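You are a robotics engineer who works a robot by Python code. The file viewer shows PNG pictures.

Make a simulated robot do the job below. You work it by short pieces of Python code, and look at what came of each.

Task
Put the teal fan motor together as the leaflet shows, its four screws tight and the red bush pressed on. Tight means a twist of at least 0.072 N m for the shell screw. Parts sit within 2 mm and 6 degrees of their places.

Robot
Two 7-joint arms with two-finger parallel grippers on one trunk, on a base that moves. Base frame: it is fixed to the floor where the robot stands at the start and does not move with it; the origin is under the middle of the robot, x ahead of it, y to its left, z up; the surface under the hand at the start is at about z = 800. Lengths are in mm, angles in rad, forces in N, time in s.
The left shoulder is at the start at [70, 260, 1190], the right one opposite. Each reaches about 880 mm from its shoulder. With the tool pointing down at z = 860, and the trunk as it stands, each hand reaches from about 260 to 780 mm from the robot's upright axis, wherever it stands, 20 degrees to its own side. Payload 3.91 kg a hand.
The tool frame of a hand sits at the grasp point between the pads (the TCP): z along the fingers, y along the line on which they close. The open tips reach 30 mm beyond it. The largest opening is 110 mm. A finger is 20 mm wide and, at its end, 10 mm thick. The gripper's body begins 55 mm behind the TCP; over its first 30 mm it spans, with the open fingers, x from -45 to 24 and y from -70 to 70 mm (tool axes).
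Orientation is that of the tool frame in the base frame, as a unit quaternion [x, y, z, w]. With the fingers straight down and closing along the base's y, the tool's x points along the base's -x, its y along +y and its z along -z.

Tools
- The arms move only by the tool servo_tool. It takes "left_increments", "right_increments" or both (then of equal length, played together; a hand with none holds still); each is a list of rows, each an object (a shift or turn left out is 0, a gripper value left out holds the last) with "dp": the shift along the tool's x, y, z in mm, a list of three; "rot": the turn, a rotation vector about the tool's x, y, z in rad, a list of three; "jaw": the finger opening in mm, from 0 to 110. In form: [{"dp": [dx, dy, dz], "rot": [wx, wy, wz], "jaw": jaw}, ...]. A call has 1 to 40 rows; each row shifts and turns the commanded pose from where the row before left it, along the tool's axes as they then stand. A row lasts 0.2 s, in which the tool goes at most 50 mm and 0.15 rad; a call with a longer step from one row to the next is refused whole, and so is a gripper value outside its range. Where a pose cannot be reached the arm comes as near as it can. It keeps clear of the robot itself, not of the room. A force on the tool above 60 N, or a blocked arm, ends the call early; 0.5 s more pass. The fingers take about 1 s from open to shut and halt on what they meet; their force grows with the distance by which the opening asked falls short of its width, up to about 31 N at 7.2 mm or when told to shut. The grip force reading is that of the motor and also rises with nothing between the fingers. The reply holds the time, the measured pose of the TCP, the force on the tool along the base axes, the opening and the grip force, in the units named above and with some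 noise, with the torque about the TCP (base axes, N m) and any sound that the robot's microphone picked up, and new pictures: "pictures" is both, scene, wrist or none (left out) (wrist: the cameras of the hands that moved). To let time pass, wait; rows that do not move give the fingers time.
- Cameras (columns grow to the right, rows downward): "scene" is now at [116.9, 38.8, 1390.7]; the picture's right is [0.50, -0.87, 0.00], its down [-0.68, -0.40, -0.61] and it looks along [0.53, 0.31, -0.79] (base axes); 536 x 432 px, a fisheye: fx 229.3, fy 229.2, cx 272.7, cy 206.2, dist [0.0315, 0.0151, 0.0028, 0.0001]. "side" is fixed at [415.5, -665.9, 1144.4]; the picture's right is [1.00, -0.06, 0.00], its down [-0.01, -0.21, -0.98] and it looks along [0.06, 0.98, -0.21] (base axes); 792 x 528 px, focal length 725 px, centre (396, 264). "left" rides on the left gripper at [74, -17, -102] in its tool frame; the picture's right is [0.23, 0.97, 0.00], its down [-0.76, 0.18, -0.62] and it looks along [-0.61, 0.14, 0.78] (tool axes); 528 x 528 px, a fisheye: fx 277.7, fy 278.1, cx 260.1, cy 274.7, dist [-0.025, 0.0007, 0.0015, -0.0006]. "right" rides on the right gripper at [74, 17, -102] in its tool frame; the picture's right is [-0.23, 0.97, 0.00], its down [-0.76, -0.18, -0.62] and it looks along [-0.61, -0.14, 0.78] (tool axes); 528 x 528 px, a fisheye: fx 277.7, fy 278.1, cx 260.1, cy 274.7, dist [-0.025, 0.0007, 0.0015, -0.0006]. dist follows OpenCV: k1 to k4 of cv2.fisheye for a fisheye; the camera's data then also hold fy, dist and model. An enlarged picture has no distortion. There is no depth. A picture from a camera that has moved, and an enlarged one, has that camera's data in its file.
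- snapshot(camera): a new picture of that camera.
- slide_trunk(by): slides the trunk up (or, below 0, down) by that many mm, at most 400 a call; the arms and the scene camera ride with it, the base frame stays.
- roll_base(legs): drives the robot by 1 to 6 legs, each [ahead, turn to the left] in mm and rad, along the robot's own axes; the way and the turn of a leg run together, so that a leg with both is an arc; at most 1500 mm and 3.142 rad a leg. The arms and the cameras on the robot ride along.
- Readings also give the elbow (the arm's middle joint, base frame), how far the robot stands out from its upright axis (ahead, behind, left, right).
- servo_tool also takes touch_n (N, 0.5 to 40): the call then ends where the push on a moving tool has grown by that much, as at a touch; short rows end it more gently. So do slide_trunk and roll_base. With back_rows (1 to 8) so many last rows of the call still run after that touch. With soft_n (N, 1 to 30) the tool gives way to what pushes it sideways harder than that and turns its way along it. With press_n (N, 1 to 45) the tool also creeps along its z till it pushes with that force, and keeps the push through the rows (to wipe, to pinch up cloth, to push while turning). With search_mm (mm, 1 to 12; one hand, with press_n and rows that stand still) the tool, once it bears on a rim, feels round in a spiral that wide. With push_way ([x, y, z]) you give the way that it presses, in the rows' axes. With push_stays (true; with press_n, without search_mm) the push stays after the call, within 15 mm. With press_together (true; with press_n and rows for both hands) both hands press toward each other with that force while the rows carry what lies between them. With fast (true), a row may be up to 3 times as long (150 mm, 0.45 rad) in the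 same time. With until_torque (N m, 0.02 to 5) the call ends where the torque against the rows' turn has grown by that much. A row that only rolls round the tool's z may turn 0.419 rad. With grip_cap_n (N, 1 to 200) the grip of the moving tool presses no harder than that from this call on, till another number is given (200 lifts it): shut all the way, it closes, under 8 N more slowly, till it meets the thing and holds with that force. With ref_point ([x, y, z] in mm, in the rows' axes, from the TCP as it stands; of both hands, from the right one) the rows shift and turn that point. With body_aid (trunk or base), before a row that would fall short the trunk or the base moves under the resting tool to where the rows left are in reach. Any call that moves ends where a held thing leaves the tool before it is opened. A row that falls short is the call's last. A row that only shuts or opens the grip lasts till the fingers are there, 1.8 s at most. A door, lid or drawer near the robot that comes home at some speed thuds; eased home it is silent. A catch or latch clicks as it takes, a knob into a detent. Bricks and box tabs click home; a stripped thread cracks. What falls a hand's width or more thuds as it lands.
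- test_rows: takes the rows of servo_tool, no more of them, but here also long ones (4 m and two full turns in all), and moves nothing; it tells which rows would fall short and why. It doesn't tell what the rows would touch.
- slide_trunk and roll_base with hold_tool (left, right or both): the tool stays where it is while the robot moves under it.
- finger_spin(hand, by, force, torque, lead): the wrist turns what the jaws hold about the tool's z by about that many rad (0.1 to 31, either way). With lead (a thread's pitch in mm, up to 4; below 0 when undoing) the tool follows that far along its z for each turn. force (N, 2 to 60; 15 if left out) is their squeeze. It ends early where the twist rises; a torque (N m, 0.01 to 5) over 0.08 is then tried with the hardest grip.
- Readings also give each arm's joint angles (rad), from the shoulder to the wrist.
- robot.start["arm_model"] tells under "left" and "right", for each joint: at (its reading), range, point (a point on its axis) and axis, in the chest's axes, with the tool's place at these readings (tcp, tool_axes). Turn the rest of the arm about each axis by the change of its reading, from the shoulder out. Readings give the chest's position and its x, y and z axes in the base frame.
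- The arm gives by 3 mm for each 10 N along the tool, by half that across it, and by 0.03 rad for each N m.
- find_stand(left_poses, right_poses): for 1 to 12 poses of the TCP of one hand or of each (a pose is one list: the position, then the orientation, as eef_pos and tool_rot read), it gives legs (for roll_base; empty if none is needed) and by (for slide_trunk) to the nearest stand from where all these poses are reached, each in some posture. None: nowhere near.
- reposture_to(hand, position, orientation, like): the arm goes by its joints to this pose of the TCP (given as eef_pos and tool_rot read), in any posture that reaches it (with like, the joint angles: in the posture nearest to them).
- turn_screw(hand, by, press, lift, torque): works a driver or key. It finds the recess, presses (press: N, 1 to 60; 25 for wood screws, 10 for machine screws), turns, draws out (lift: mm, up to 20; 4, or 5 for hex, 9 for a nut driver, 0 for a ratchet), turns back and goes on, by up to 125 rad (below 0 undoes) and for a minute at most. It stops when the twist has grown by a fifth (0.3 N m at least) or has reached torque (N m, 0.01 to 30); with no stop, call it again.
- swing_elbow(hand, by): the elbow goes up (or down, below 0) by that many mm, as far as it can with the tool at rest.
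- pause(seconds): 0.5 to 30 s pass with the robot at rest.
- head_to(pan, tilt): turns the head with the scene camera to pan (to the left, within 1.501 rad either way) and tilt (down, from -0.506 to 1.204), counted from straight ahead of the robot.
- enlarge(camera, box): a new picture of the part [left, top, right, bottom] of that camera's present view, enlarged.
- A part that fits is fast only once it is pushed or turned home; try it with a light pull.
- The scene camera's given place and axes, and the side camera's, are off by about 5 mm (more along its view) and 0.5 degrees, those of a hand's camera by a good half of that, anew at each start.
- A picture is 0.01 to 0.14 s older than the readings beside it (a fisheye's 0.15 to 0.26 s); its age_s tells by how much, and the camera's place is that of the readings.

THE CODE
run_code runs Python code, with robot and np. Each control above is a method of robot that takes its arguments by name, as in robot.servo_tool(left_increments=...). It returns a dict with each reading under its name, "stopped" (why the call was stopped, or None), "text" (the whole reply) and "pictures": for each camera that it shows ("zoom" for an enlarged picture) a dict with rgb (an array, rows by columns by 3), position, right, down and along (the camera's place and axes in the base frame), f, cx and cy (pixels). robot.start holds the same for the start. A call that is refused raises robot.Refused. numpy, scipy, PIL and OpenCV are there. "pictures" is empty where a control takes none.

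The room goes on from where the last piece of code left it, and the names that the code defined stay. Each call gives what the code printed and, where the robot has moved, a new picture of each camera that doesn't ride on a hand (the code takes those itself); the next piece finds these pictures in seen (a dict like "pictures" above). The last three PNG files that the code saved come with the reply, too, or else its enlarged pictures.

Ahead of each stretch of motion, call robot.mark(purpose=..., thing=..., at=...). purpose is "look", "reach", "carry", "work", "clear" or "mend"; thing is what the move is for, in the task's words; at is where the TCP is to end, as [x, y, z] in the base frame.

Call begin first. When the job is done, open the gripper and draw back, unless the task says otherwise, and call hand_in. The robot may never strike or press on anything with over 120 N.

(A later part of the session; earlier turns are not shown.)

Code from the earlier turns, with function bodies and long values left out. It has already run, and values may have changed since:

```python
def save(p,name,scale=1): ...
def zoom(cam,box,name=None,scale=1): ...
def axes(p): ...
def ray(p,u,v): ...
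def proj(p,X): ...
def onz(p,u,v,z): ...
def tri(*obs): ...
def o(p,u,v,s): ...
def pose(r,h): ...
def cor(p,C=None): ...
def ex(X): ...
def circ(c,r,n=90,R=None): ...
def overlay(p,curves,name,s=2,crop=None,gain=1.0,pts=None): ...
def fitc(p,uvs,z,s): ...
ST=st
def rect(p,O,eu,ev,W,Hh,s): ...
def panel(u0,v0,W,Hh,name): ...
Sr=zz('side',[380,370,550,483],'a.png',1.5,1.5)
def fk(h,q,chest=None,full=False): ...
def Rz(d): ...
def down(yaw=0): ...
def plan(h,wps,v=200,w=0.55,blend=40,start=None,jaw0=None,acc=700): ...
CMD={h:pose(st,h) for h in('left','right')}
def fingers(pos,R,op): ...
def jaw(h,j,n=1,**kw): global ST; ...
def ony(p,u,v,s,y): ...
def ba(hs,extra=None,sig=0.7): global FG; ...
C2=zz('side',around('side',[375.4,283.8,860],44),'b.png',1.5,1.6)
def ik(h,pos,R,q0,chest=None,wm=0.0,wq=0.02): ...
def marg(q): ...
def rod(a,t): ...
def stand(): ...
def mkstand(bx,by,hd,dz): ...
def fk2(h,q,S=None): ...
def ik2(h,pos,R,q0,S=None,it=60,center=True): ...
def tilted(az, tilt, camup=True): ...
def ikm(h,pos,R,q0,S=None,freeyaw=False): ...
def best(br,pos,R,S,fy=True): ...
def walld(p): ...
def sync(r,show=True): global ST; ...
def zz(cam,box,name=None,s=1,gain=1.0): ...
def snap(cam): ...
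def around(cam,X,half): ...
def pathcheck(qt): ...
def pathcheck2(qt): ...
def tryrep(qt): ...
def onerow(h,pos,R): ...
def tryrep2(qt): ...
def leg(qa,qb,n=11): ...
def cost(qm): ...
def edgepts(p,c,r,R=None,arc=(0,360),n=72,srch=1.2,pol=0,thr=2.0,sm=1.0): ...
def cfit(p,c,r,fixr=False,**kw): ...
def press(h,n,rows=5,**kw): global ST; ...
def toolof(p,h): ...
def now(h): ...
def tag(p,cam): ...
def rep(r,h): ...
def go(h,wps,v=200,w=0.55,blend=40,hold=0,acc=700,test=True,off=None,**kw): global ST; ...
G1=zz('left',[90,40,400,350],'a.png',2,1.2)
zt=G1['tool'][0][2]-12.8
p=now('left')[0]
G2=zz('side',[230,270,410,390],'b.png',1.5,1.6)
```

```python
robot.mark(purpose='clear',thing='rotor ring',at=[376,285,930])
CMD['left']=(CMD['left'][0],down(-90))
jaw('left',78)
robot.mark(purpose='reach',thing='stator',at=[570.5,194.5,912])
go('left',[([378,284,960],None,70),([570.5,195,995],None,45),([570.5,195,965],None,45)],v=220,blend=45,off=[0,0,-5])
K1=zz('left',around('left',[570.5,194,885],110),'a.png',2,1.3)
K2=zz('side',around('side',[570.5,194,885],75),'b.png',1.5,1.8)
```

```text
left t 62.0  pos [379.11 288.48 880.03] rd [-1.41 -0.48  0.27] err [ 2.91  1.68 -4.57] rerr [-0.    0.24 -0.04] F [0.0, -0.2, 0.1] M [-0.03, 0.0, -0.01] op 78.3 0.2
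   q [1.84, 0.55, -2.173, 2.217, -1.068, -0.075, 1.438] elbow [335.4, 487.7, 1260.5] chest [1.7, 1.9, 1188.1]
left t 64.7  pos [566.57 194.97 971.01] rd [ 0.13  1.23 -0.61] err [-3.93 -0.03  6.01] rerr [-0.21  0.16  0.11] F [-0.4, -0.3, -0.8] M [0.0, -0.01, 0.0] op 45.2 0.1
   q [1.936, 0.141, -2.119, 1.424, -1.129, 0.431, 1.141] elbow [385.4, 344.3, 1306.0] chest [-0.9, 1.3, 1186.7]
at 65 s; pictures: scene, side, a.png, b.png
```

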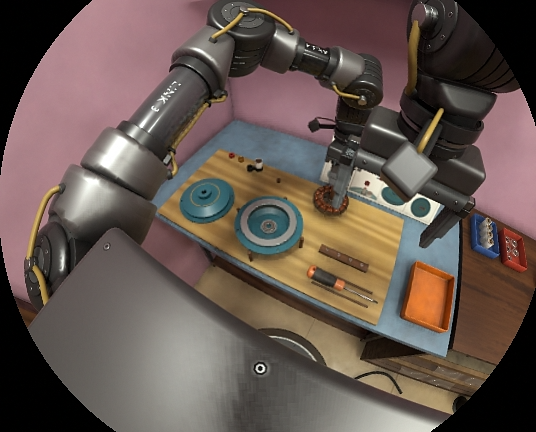

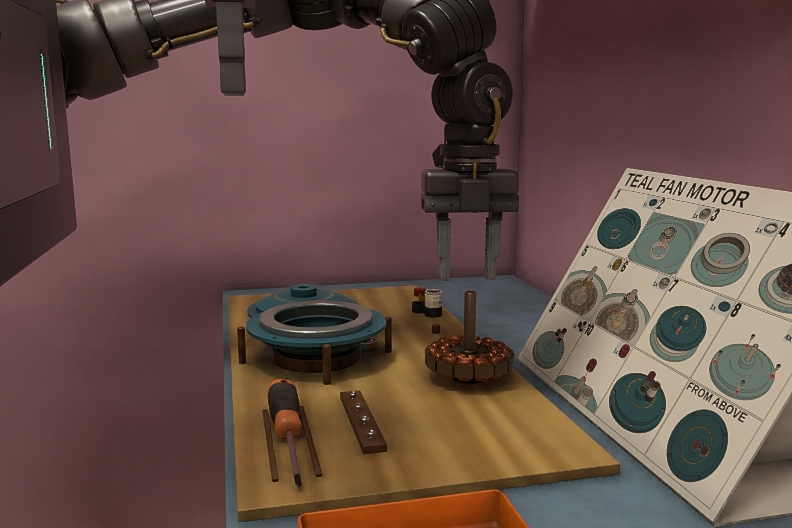

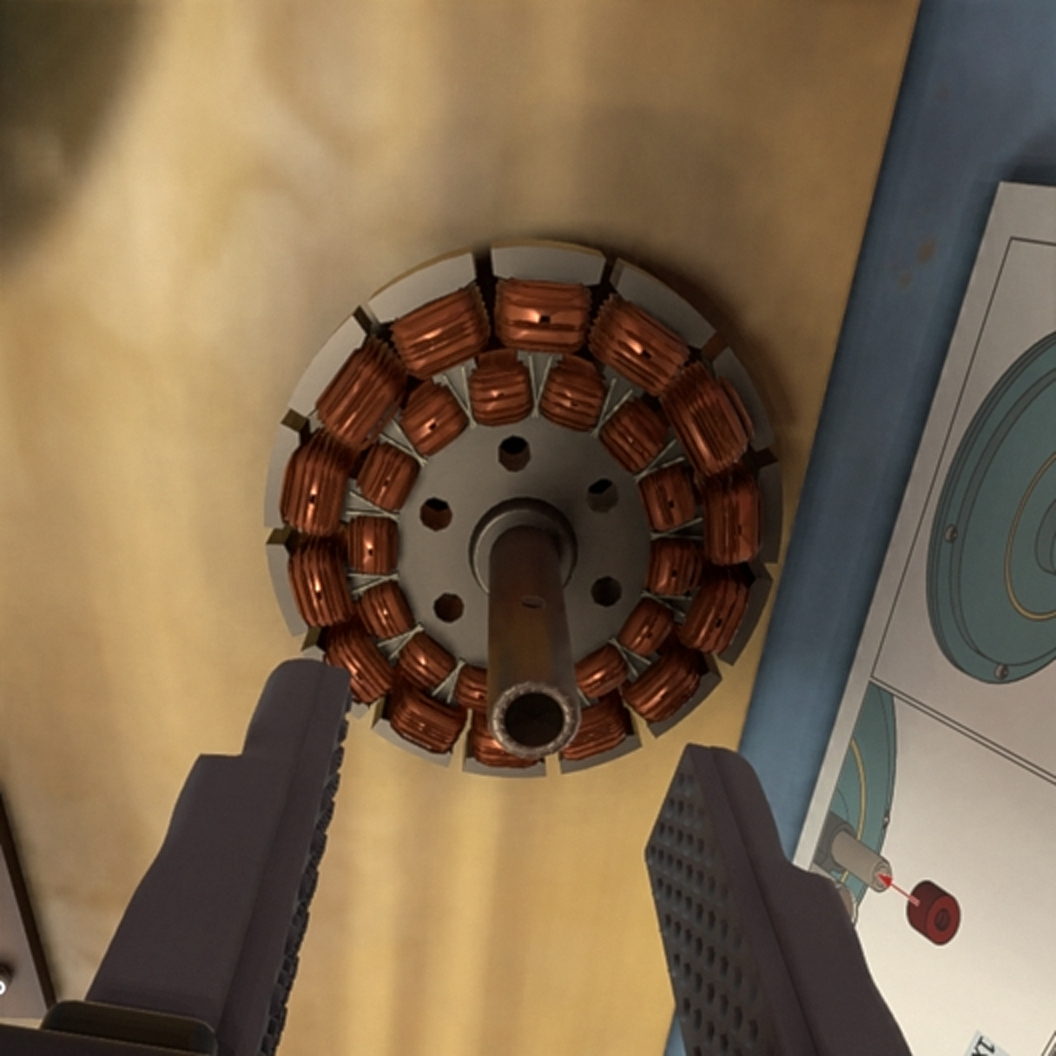

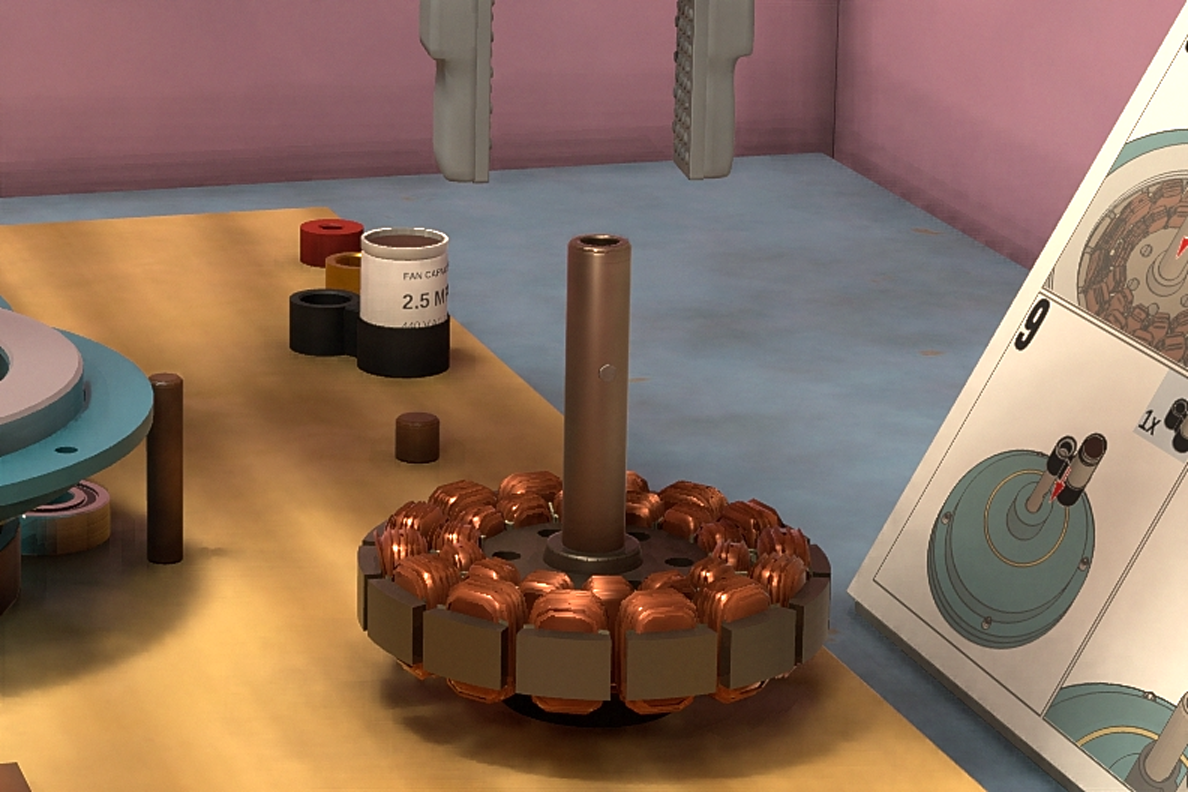

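```python
print(K1['tool'][0])
X,e=tri(o(cor(K1),533,718,2),o(cor(K2),599,241,1.5));print('top',X,e)
X2,e=tri(o(cor(K1),524,553,2),o(cor(K2),594,546,1.5));print('collar',X2,e)
print(tri(o(cor(K1),606,591,2),o(cor(K2),679,562,1.5)),tri(o(cor(K1),448,607,2),o(cor(K2),506,555,1.5)))
Hl=np.array([onz(*o(cor(K1),u,v,2),844) for u,v in[(514,453),(602,494),(606,591),(448,607),(436,513)]])
c=fitc(K1,[(514,453),(602,494),(606,591),(448,607),(436,513)],844,2);print(c,np.degrees(np.arctan2(*(Hl[:,:2]-c[0]).T[::-1])))
print(cfit(K1,[570.5,195,844],56,srch=2))
for uv in [(594,573),(594,563),(565,632),(565,699),(590,726)]: print(uv,ony(K2,*uv,1.5,194-11),ony(K2,*uv,1.5,194-56),ony(K2,*uv,1.5,194-25))
```

```text
[566.57 194.97 971.01]
top [571.02 194.89 923.62] [0.59 0.59]
collar [571.3  195.94 848.08] [0.31 0.31]
(array([591.38, 191.2 , 845.3 ]), array([0.69, 0.69])) (array([552.77, 182.24, 851.29]), array([5.05, 5.05]))
(array([571.82, 194.48]), np.float64(20.912588562599126), np.float64(0.06256533252914309)) [ 109.47   50.31  -10.64 -130.86  169.  ]
(array([571.79, 194.44, 844.  ]), 56.99, 64, 0.06)
(594, 573) [568.81 183.   845.8 ] [560.79 138.   861.58] [566.32 169.   850.71]
(594, 563) [568.76 183.   848.28] [560.74 138.   863.92] [566.27 169.   853.15]
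(565, 632) [562.18 183.   831.31] [554.51 138.   847.85] [559.8  169.   836.45]
(565, 699) [562.5  183.   814.53] [554.81 138.   831.95] [560.11 169.   819.95]
(590, 726) [568.64 183.   807.56] [560.62 138.   825.35] [566.15 169.   813.09]
at 65 s; pictures: none, as the robot has not moved
```

```python
go('left',[([571,194.5,945],None,36),([571,194.5,912],None,32)],v=110)
K1=zz('left',around('left',[570.5,194,890],120),'a.png',1.5,1.3)
K2=zz('side',around('side',[570.5,194,885],75),'b.png',1.5,1.8)
print(cfit(K1,[571.5,194.5,844],57,srch=2,arc=(20,160)))
```

```text
left t 66.0  pos [570.97 194.29 912.24] rd [0.33 1.21 0.66] err [-0.03 -0.21  0.24] rerr [-0.05  0.07 -0.08] F [0.4, 0.0, -1.1] M [-0.01, 0.0, -0.02] op 32.2 0.1
   q [1.829, 0.117, -2.168, 1.372, -1.058, 0.358, 1.134] elbow [394.6, 338.9, 1270.7] chest [-0.2, 0.9, 1191.1]
(array([570.45, 194.84, 844.  ]), 56.62, 65, 0.1)
at 66 s; pictures: scene, side, a.png, b.png
```

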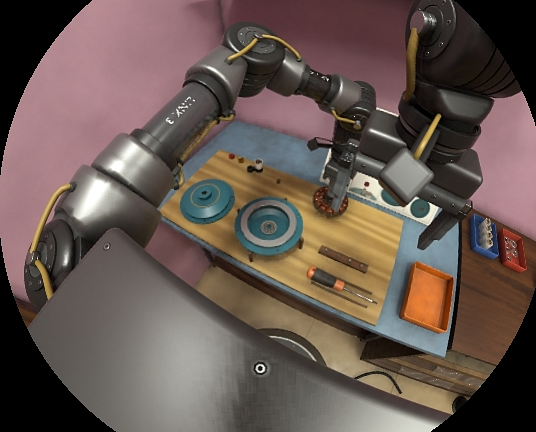

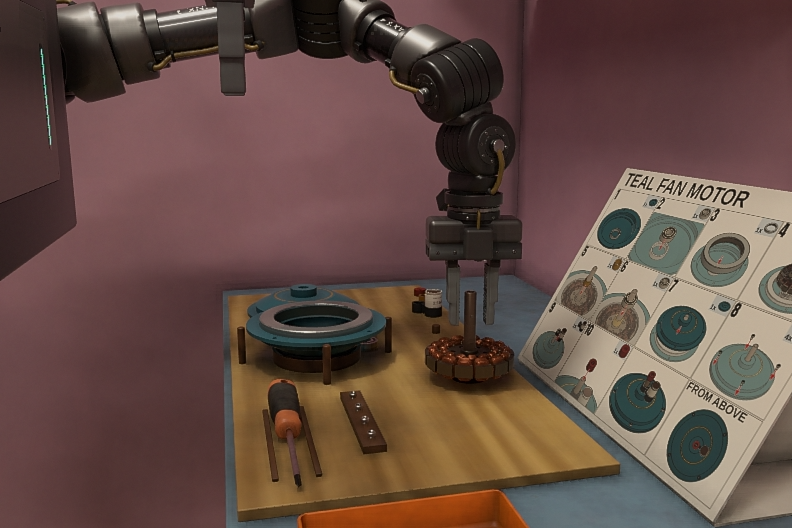

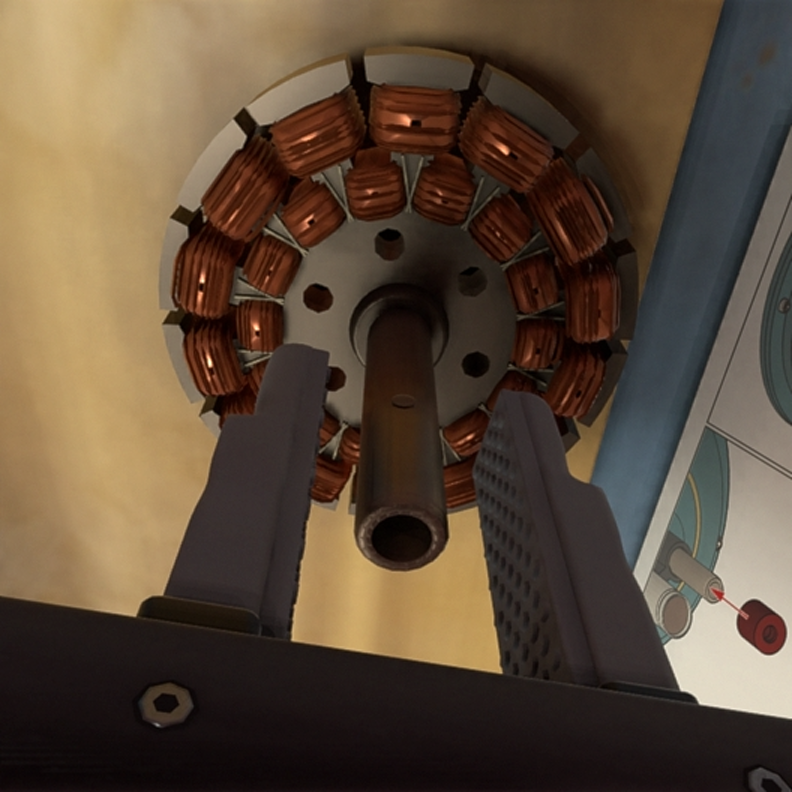

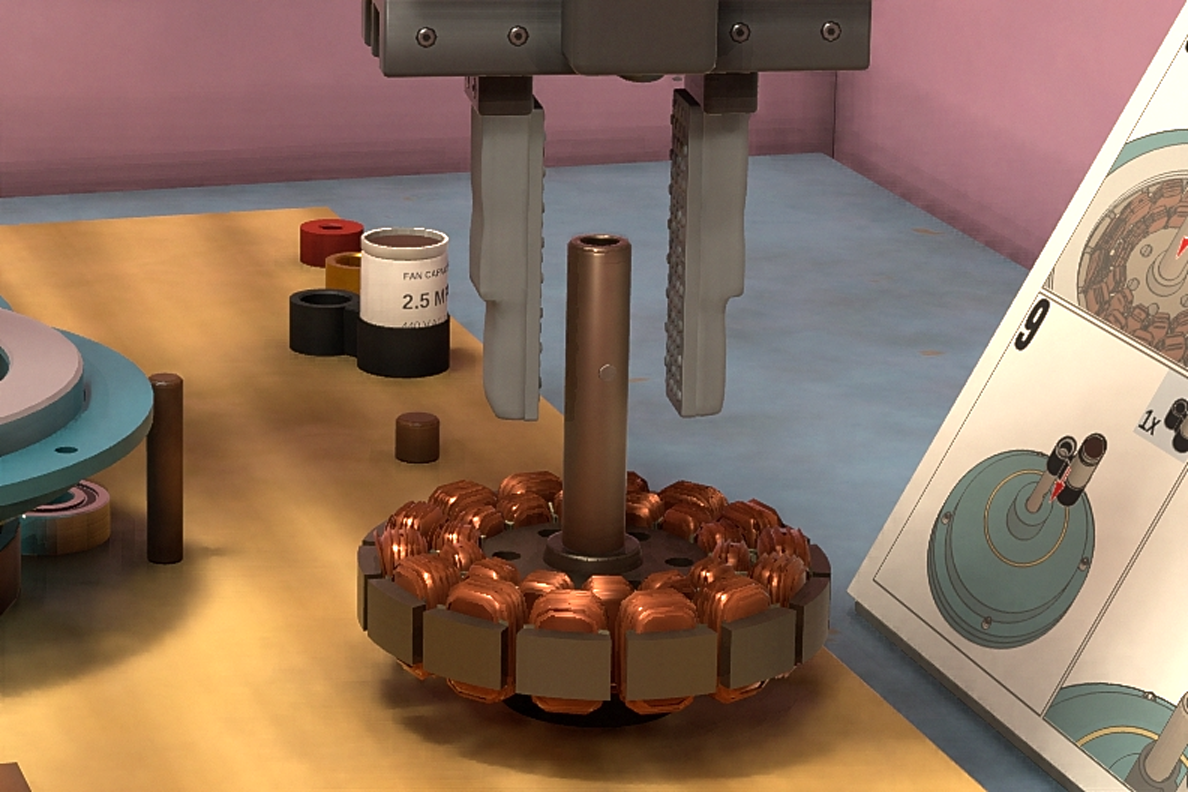

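```python
jaw('left',0)
g0=now('left')[0]
robot.mark(purpose='carry',thing='stator',at=[377,285,934])
go('left',[([g0[0],g0[1],945],None),([555,202,995],None)],v=110,acc=300,blend=15,hold=2)
print(ST.get('left_mean force'))
K3=zz('side',around('side',now('left')[0]-[0,0,55],75),'b.png',1.5,1.8)
K4=zz('left',around('left',now('left')[0]-[0,0,40],130),'a.png',1.5,1.3)
```

```text
left t 66.8  pos [570.75 194.62 912.19] rd [-0.55 -0.62  0.51] err [-0.25  0.12  0.19] rerr [-0.1   0.14  0.01] F [-2.2, 0.7, 0.0] M [0.01, 0.09, -0.03] op 14.8 30.9
   q [1.827, 0.117, -2.169, 1.372, -1.058, 0.361, 1.133] elbow [395.1, 335.2, 1273.7] chest [-0.4, 0.7, 1191.1]
left t 68.7  pos [558.26 199.09 992.29] rd [0.64 1.81 1.31] err [ 3.26 -2.91 -2.71] rerr [ 0.    0.03 -0.06] F [0.0, -0.7, -9.5] M [0.02, 0.0, -0.01] op 14.8 31.1
   q [1.97, 0.171, -2.093, 1.475, -1.159, 0.433, 1.152] elbow [380.8, 354.6, 1323.7] chest [0.6, -0.1, 1192.6]
[0.09, -0.23, -9.52]
at 69 s; pictures: scene, side, b.png, a.png
```

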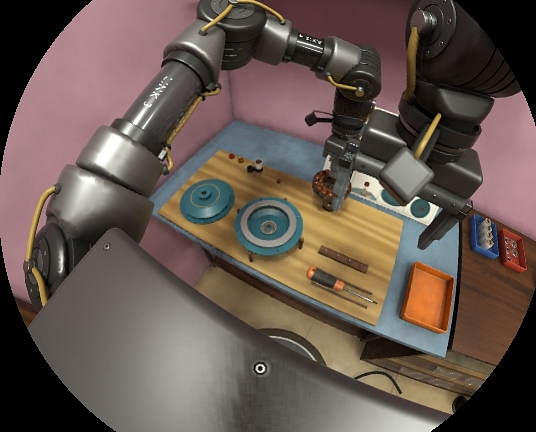

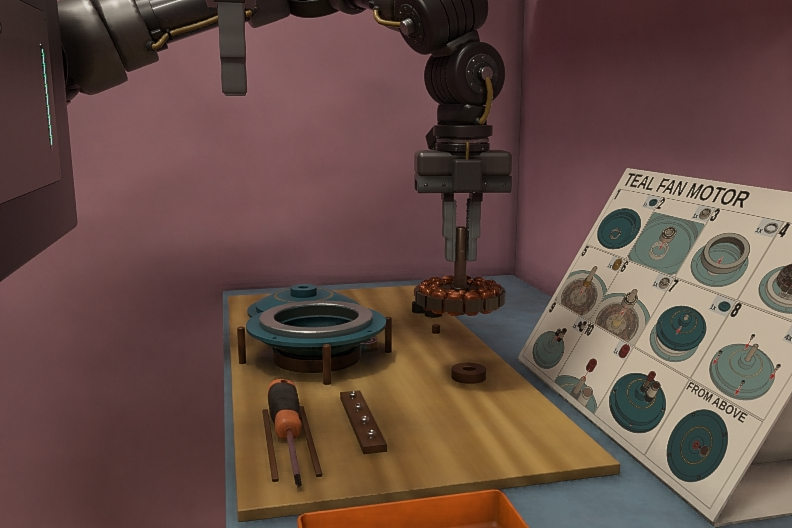

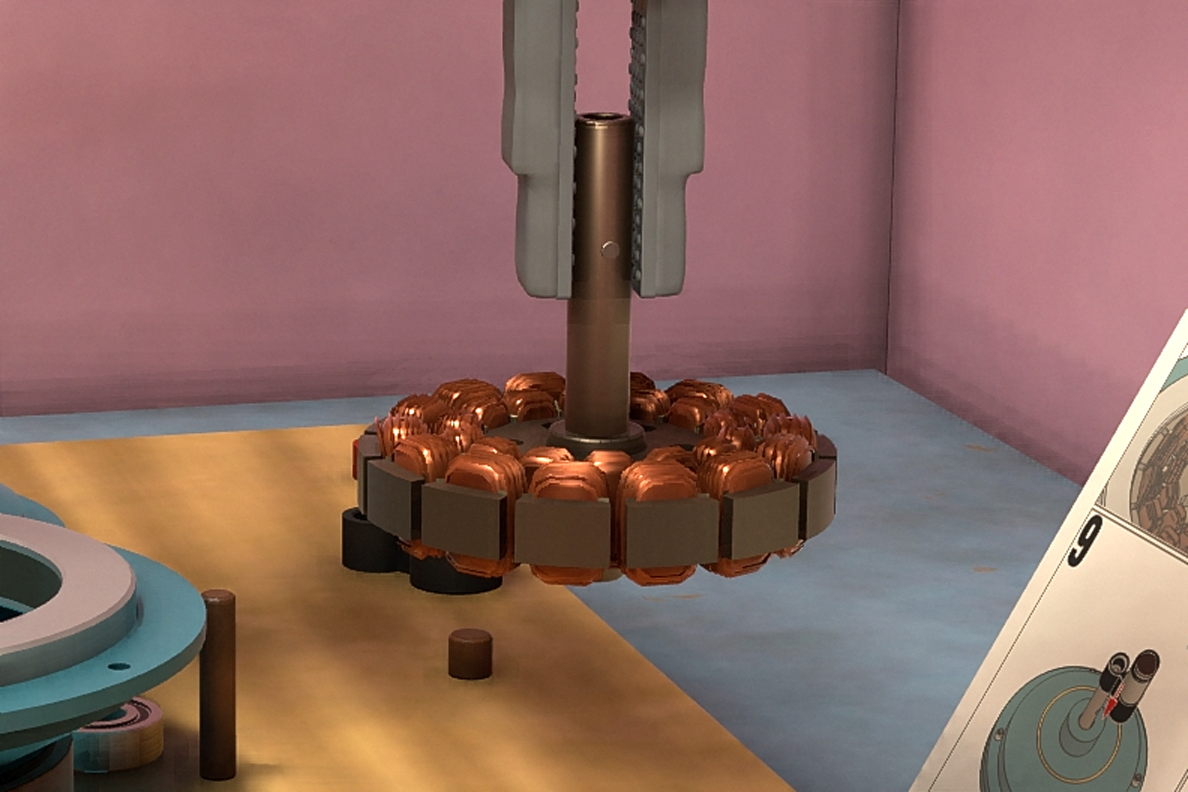

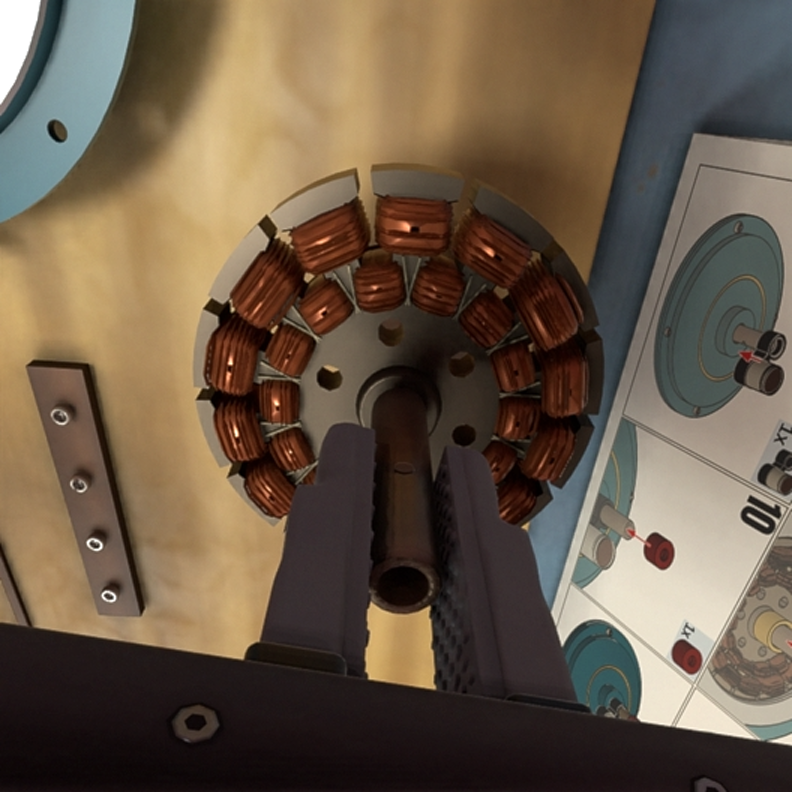

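```python
p=now('left')[0];print('stub bottom rel',ony(K3,606,581,1.5,p[1]-6.5)-p,'stack top',ony(K3,565,501,1.5,p[1]-56)-p)
go('left',[([377,285.5,1000],None),([377,285.5,962],None)],v=130,acc=300,blend=25)
K5=zz('left',[90,40,400,350],'a.png',2,1.2)
K6=zz('side',[235,245,400,365],'b.png',1.5,1.7)
t=K5['tool'][0];print(t)
for dz in(-68,-66,-64.4): print('stator',dz,cfit(K5,[t[0],t[1],t[2]+dz],56,srch=1.5,arc=(0,180)))
print('ring',cfit(K5,[377,285,872],75,srch=1.5,pol=-1,arc=(10,190)),cfit(K5,[377,285,872],58,srch=1.2,pol=1,arc=(40,160)),'shell',cfit(K5,[377,285,863],94.5,srch=1.5,arc=(10,170)))
```

```text
stub bottom rel [  1.49  -6.5  -97.99] stack top [-16.2  -56.   -65.08]
left t 71.4  pos [376.41 288.68 962.79] rd [-1.21 -0.58  1.71] err [-0.59  3.18  0.79] rerr [-0.08  0.03  0.05] F [-0.3, -1.3, -9.1] M [0.02, 0.05, 0.02] op 14.8 31.1
   q [2.03, 0.59, -2.075, 2.297, -1.147, 0.131, 1.501] elbow [309.9, 498.6, 1324.5] chest [0.5, 0.8, 1189.0]
[376.41 288.68 962.79]
stator -68 (array([376.92, 288.71, 894.79]), 56.69, 63, 0.18)
stator -66 (array([376.68, 289.6 , 896.79]), 55.99, 63, 0.19)
stator -64.4 (array([376.49, 290.28, 898.39]), 55.46, 62, 0.18)
ring (array([377.22, 287.18, 872.  ]), 74.86, 72, 0.08) (array([375.16, 286.53, 872.  ]), 57.1, 33, 0.16) shell (array([376.72, 287.03, 863.  ]), 93.41, 72, 0.04)
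at 71 s; pictures: scene, side, a.png, b.png
```

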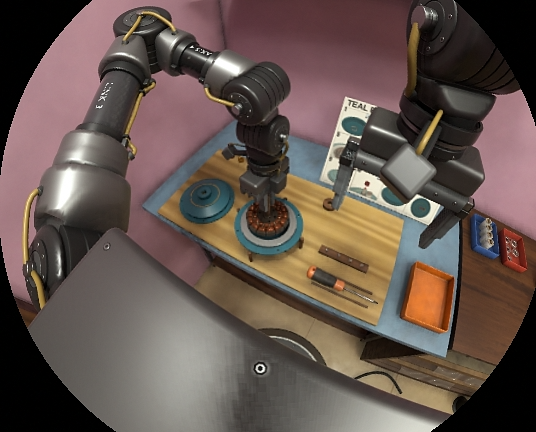

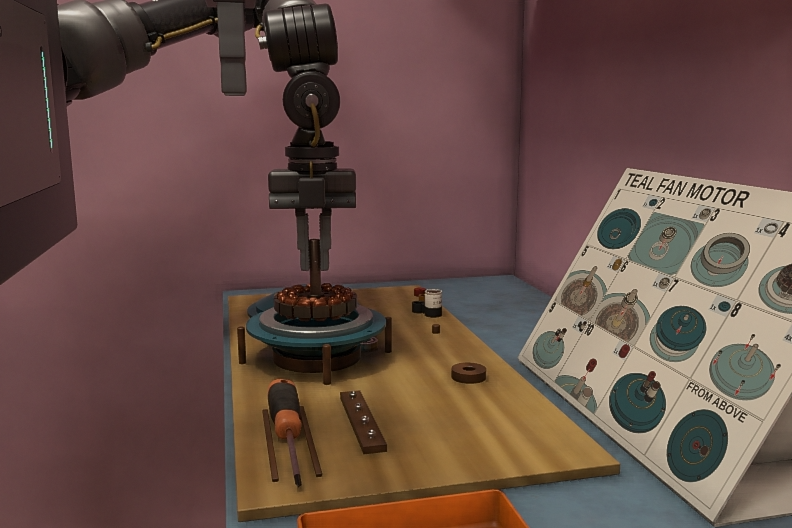

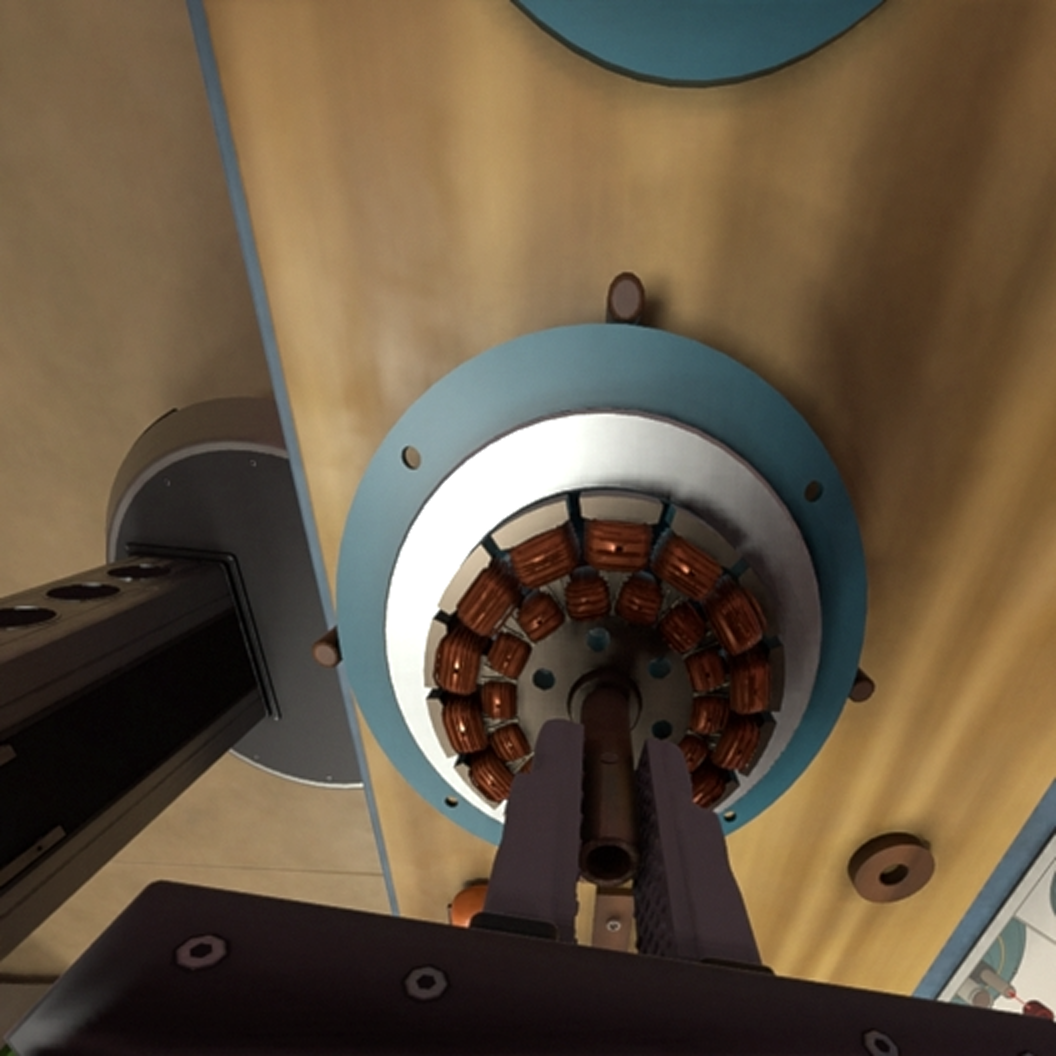

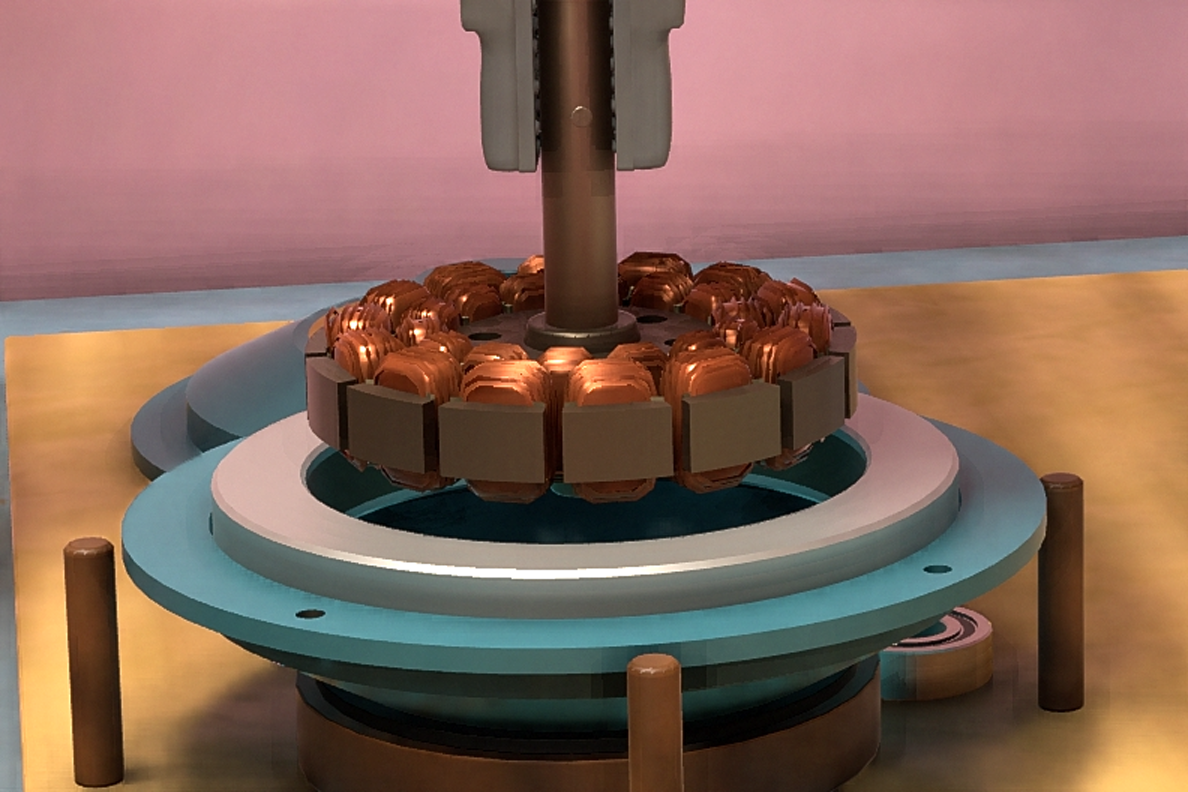

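```python
def cfit3(p,c,r,**kw):
    c=np.array(c,float);q=cor(p)
    c1,r1,n,e=cfit(p,c,r,**kw);k=r/r1
    return q['position']+(c1-q['position'])*k,n,e
def meas_stator(p):
    t=p['tool'][0]
    a=cfit3(p,[t[0],t[1]+.8,t[2]-66],56,srch=1.2,arc=(0,180));b=cfit3(p,[377,286.5,863],94.5,srch=2.5,arc=(-10,190));print(a,b,'offset',(a[0]-b[0]))
    return a[0]-b[0]
print('stator r',(ony(K6,858,385,1.5,288)-ony(K6,305,385,1.5,288))/2,'shell r',(ony(K6,1046,520,1.5,285)-ony(K6,122,535,1.5,285))/2)
d=meas_stator(K5)
p=now('left')[0]
go('left',[([p[0]-d[0],p[1]-d[1],p[2]-8],None)],v=25)
K5=zz('left',[90,40,400,350],'a.png',2,1.2);d=meas_stator(K5)
K6=zz('side',[235,245,400,365],'b.png',1.5,1.7)
```

```text
stator r [56.52  0.   -1.12] shell r [94.79  0.   -0.48]
(array([376.68, 289.61, 896.79]), 64, 0.16) (array([376.96, 286.18, 860.56]), 72, 0.04) offset [-0.28  3.42 36.23]
left t 72.7  pos [376.83 283.63 955.23] rd [ 0.97  1.57 -0.33] err [ 0.14 -1.62  0.44] rerr [-0.02 -0.05 -0.12] F [0.4, 0.4, -8.9] M [0.0, 0.01, -0.01] op 14.8 31.0
   q [2.005, 0.576, -2.077, 2.292, -1.143, 0.108, 1.508] elbow [311.7, 488.6, 1314.8] chest [0.7, 0.8, 1188.9]
(array([377.2 , 284.75, 889.44]), 62, 0.13) (array([377.27, 284.95, 863.08]), 71, 0.03) offset [-0.07 -0.21 26.36]
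at 73 s; pictures: scene, side, a.png, b.png
```

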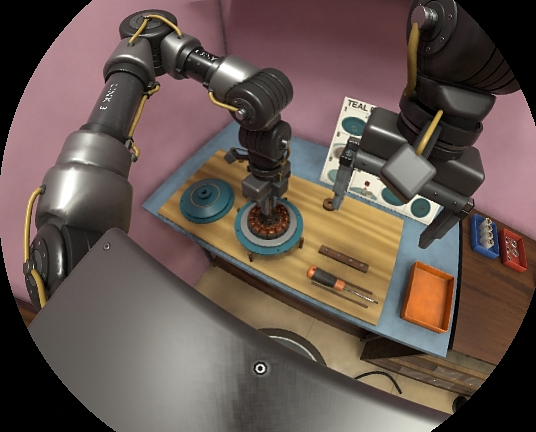

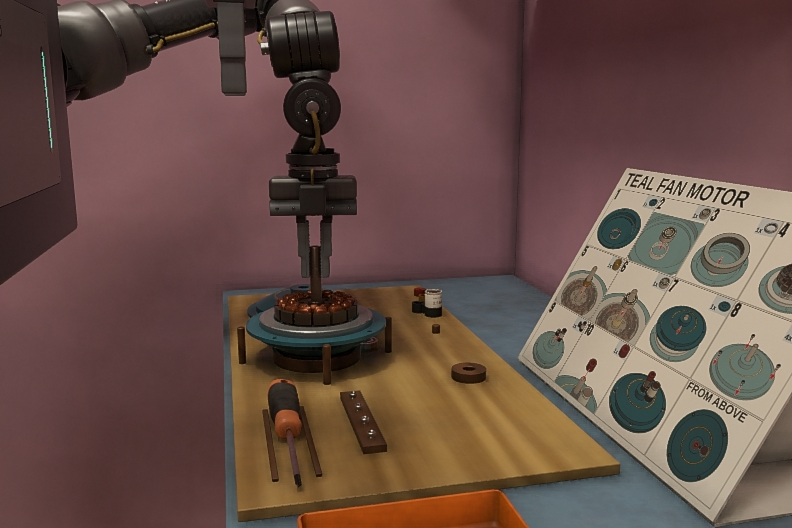

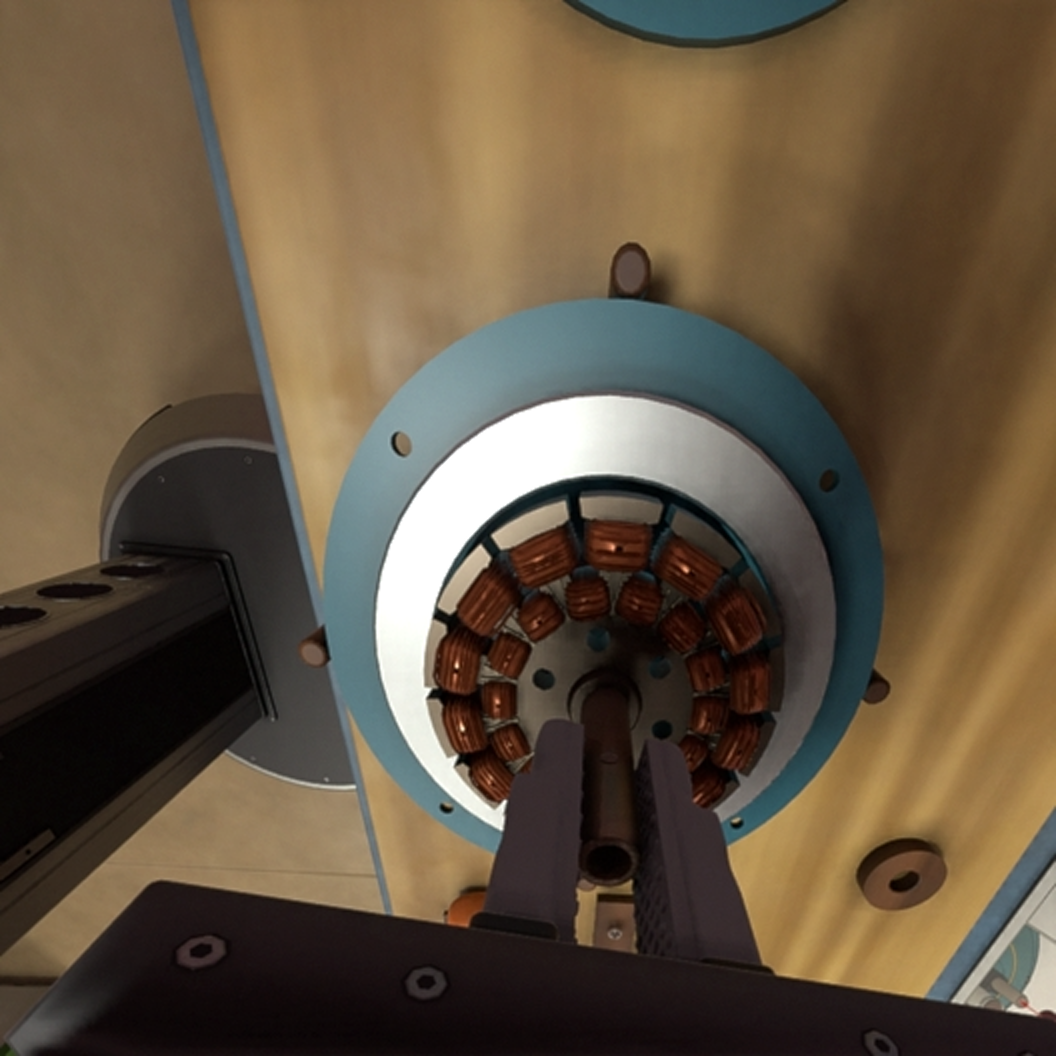

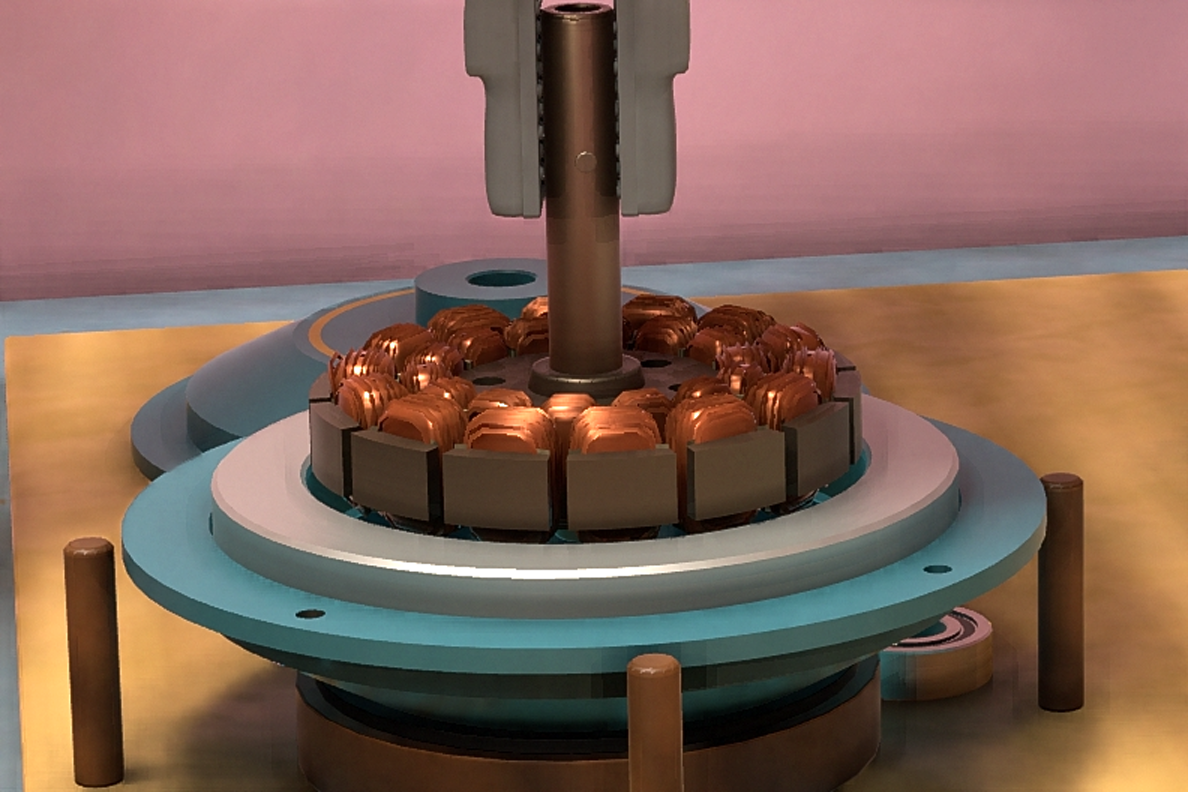

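```python
p=now('left')[0]
go('left',[([p[0],p[1],p[2]-26],None)],v=12,touch_n=9,hold=2)
print(ST.get('left_mean force'))
K5=zz('left',[90,40,400,350],'a.png',2,1.2);d=meas_stator(K5)
K6=zz('side',[235,245,400,365],'b.png',1.5,1.7)
```

```text
left t 75.6 STOP pos [376.19 285.28 936.16] rd [-0.39 -0.68 -0.06] err [-0.63  1.64  6.93] rerr [-0.13  0.03  0.04] F [0.2, -0.1, -8.5] M [0.03, -0.01, 0.01] op 14.8 31.0
   q [1.953, 0.572, -2.098, 2.279, -1.129, 0.049, 1.494] elbow [318.2, 491.2, 1301.6] chest [1.6, 1.8, 1191.2]
   >> stopped in row 12 (left hand): the force on the tool changed by as much as was asked; the commanded pose now lies on the row's line, as far along as the tool got
None
(array([376.51, 286.09, 870.16]), 48, 0.07) (array([377.35, 285.83, 863.79]), 71, 0.03) offset [-0.84  0.26  6.37]
at 76 s; pictures: scene, side, a.png, b.png
```

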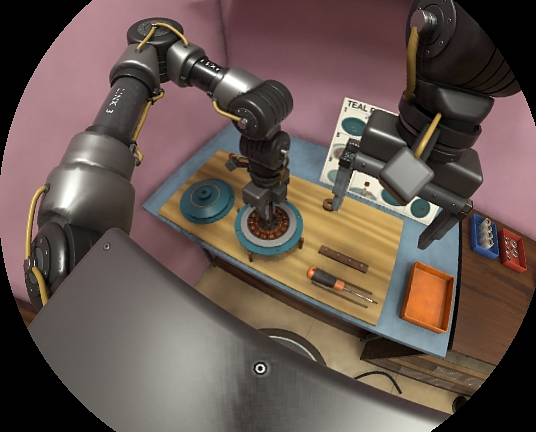

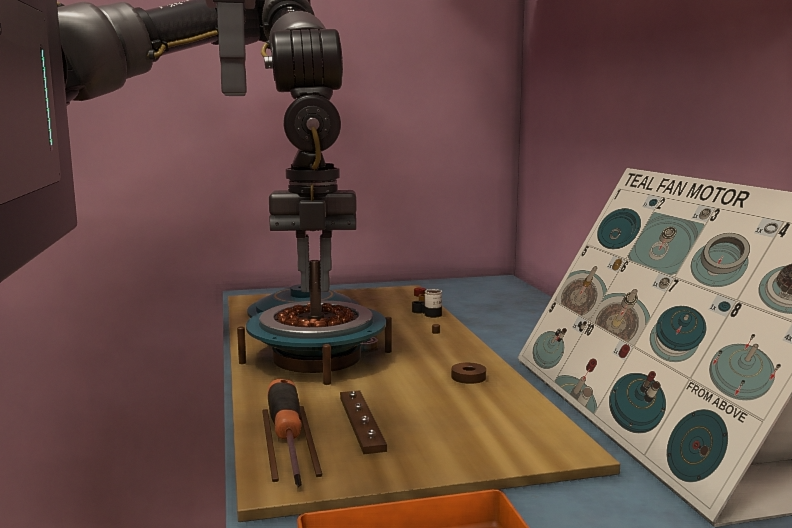

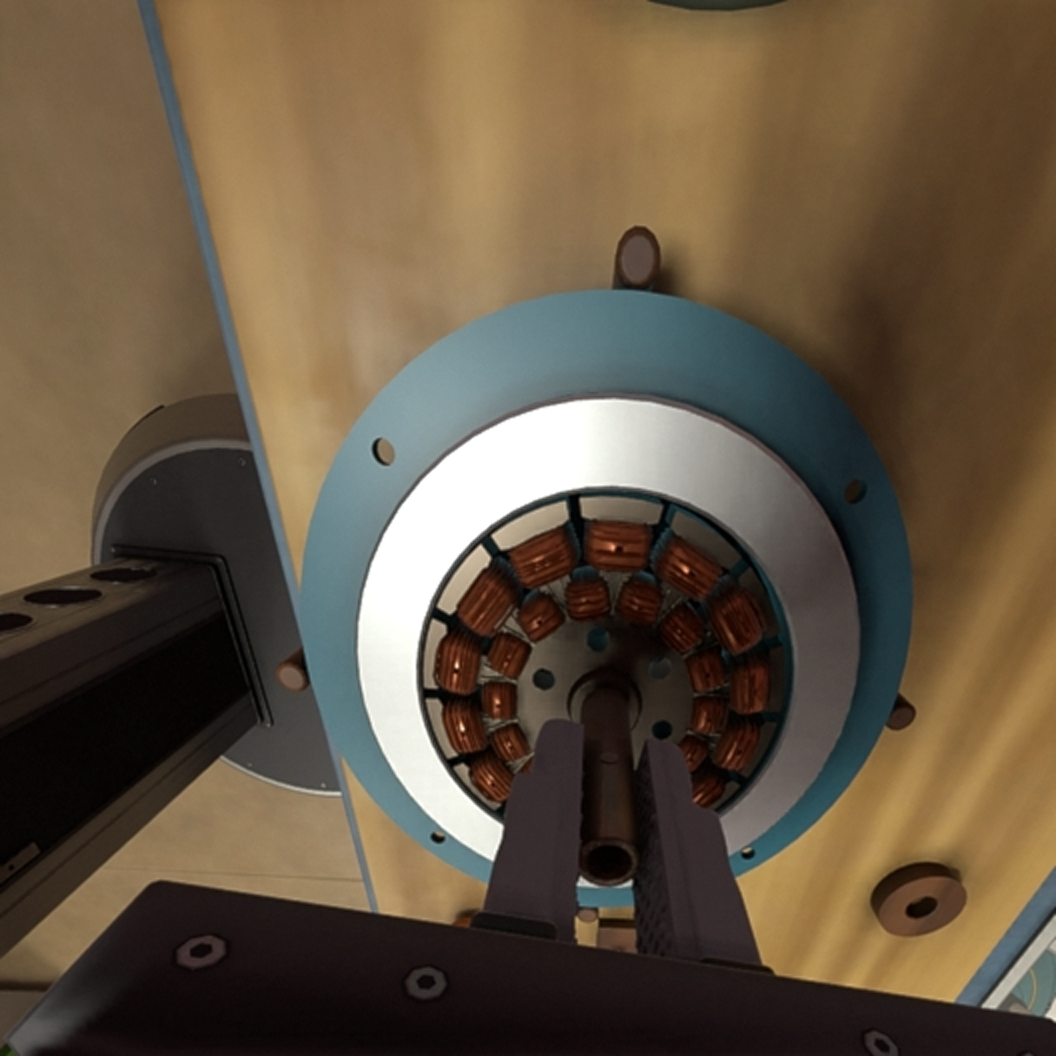

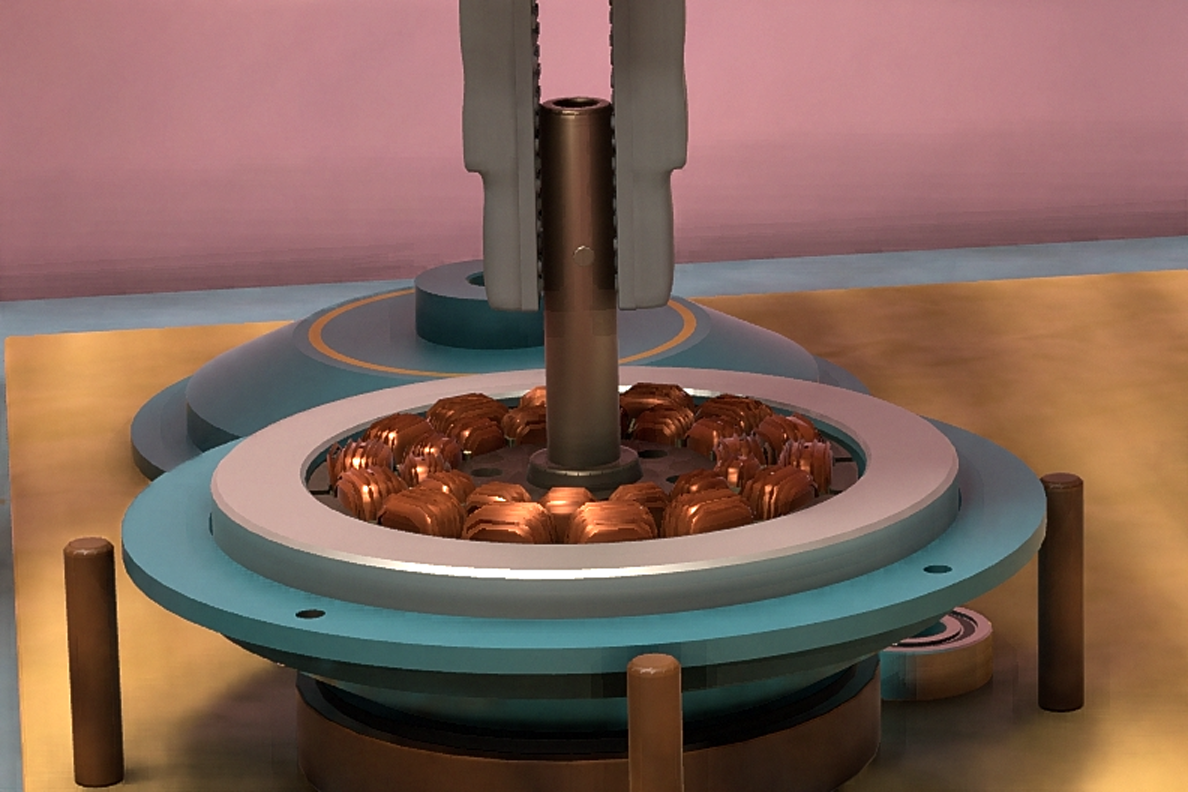

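```python
robot.mark(purpose='work',thing='stator: press home',at=[376,285,935])
press('left',15,rows=4)
K6=zz('side',[235,245,400,365],'b.png',1.5,1.7)
```

```text
left t 76.6  pos [377.41 286.03 935.2 ] rd [-1.71 -1.63  0.8 ] err [ 1.22  0.76 -0.96] rerr [ 0.14 -0.04  0.04] F [-1.2, 0.7, 5.7] M [0.0, 0.11, 0.02] op 14.8 30.9
   q [1.951, 0.572, -2.096, 2.276, -1.131, 0.047, 1.492] elbow [320.7, 491.9, 1299.3] chest [-0.5, -0.2, 1191.4]
at 77 s; pictures: scene, side, b.png
```

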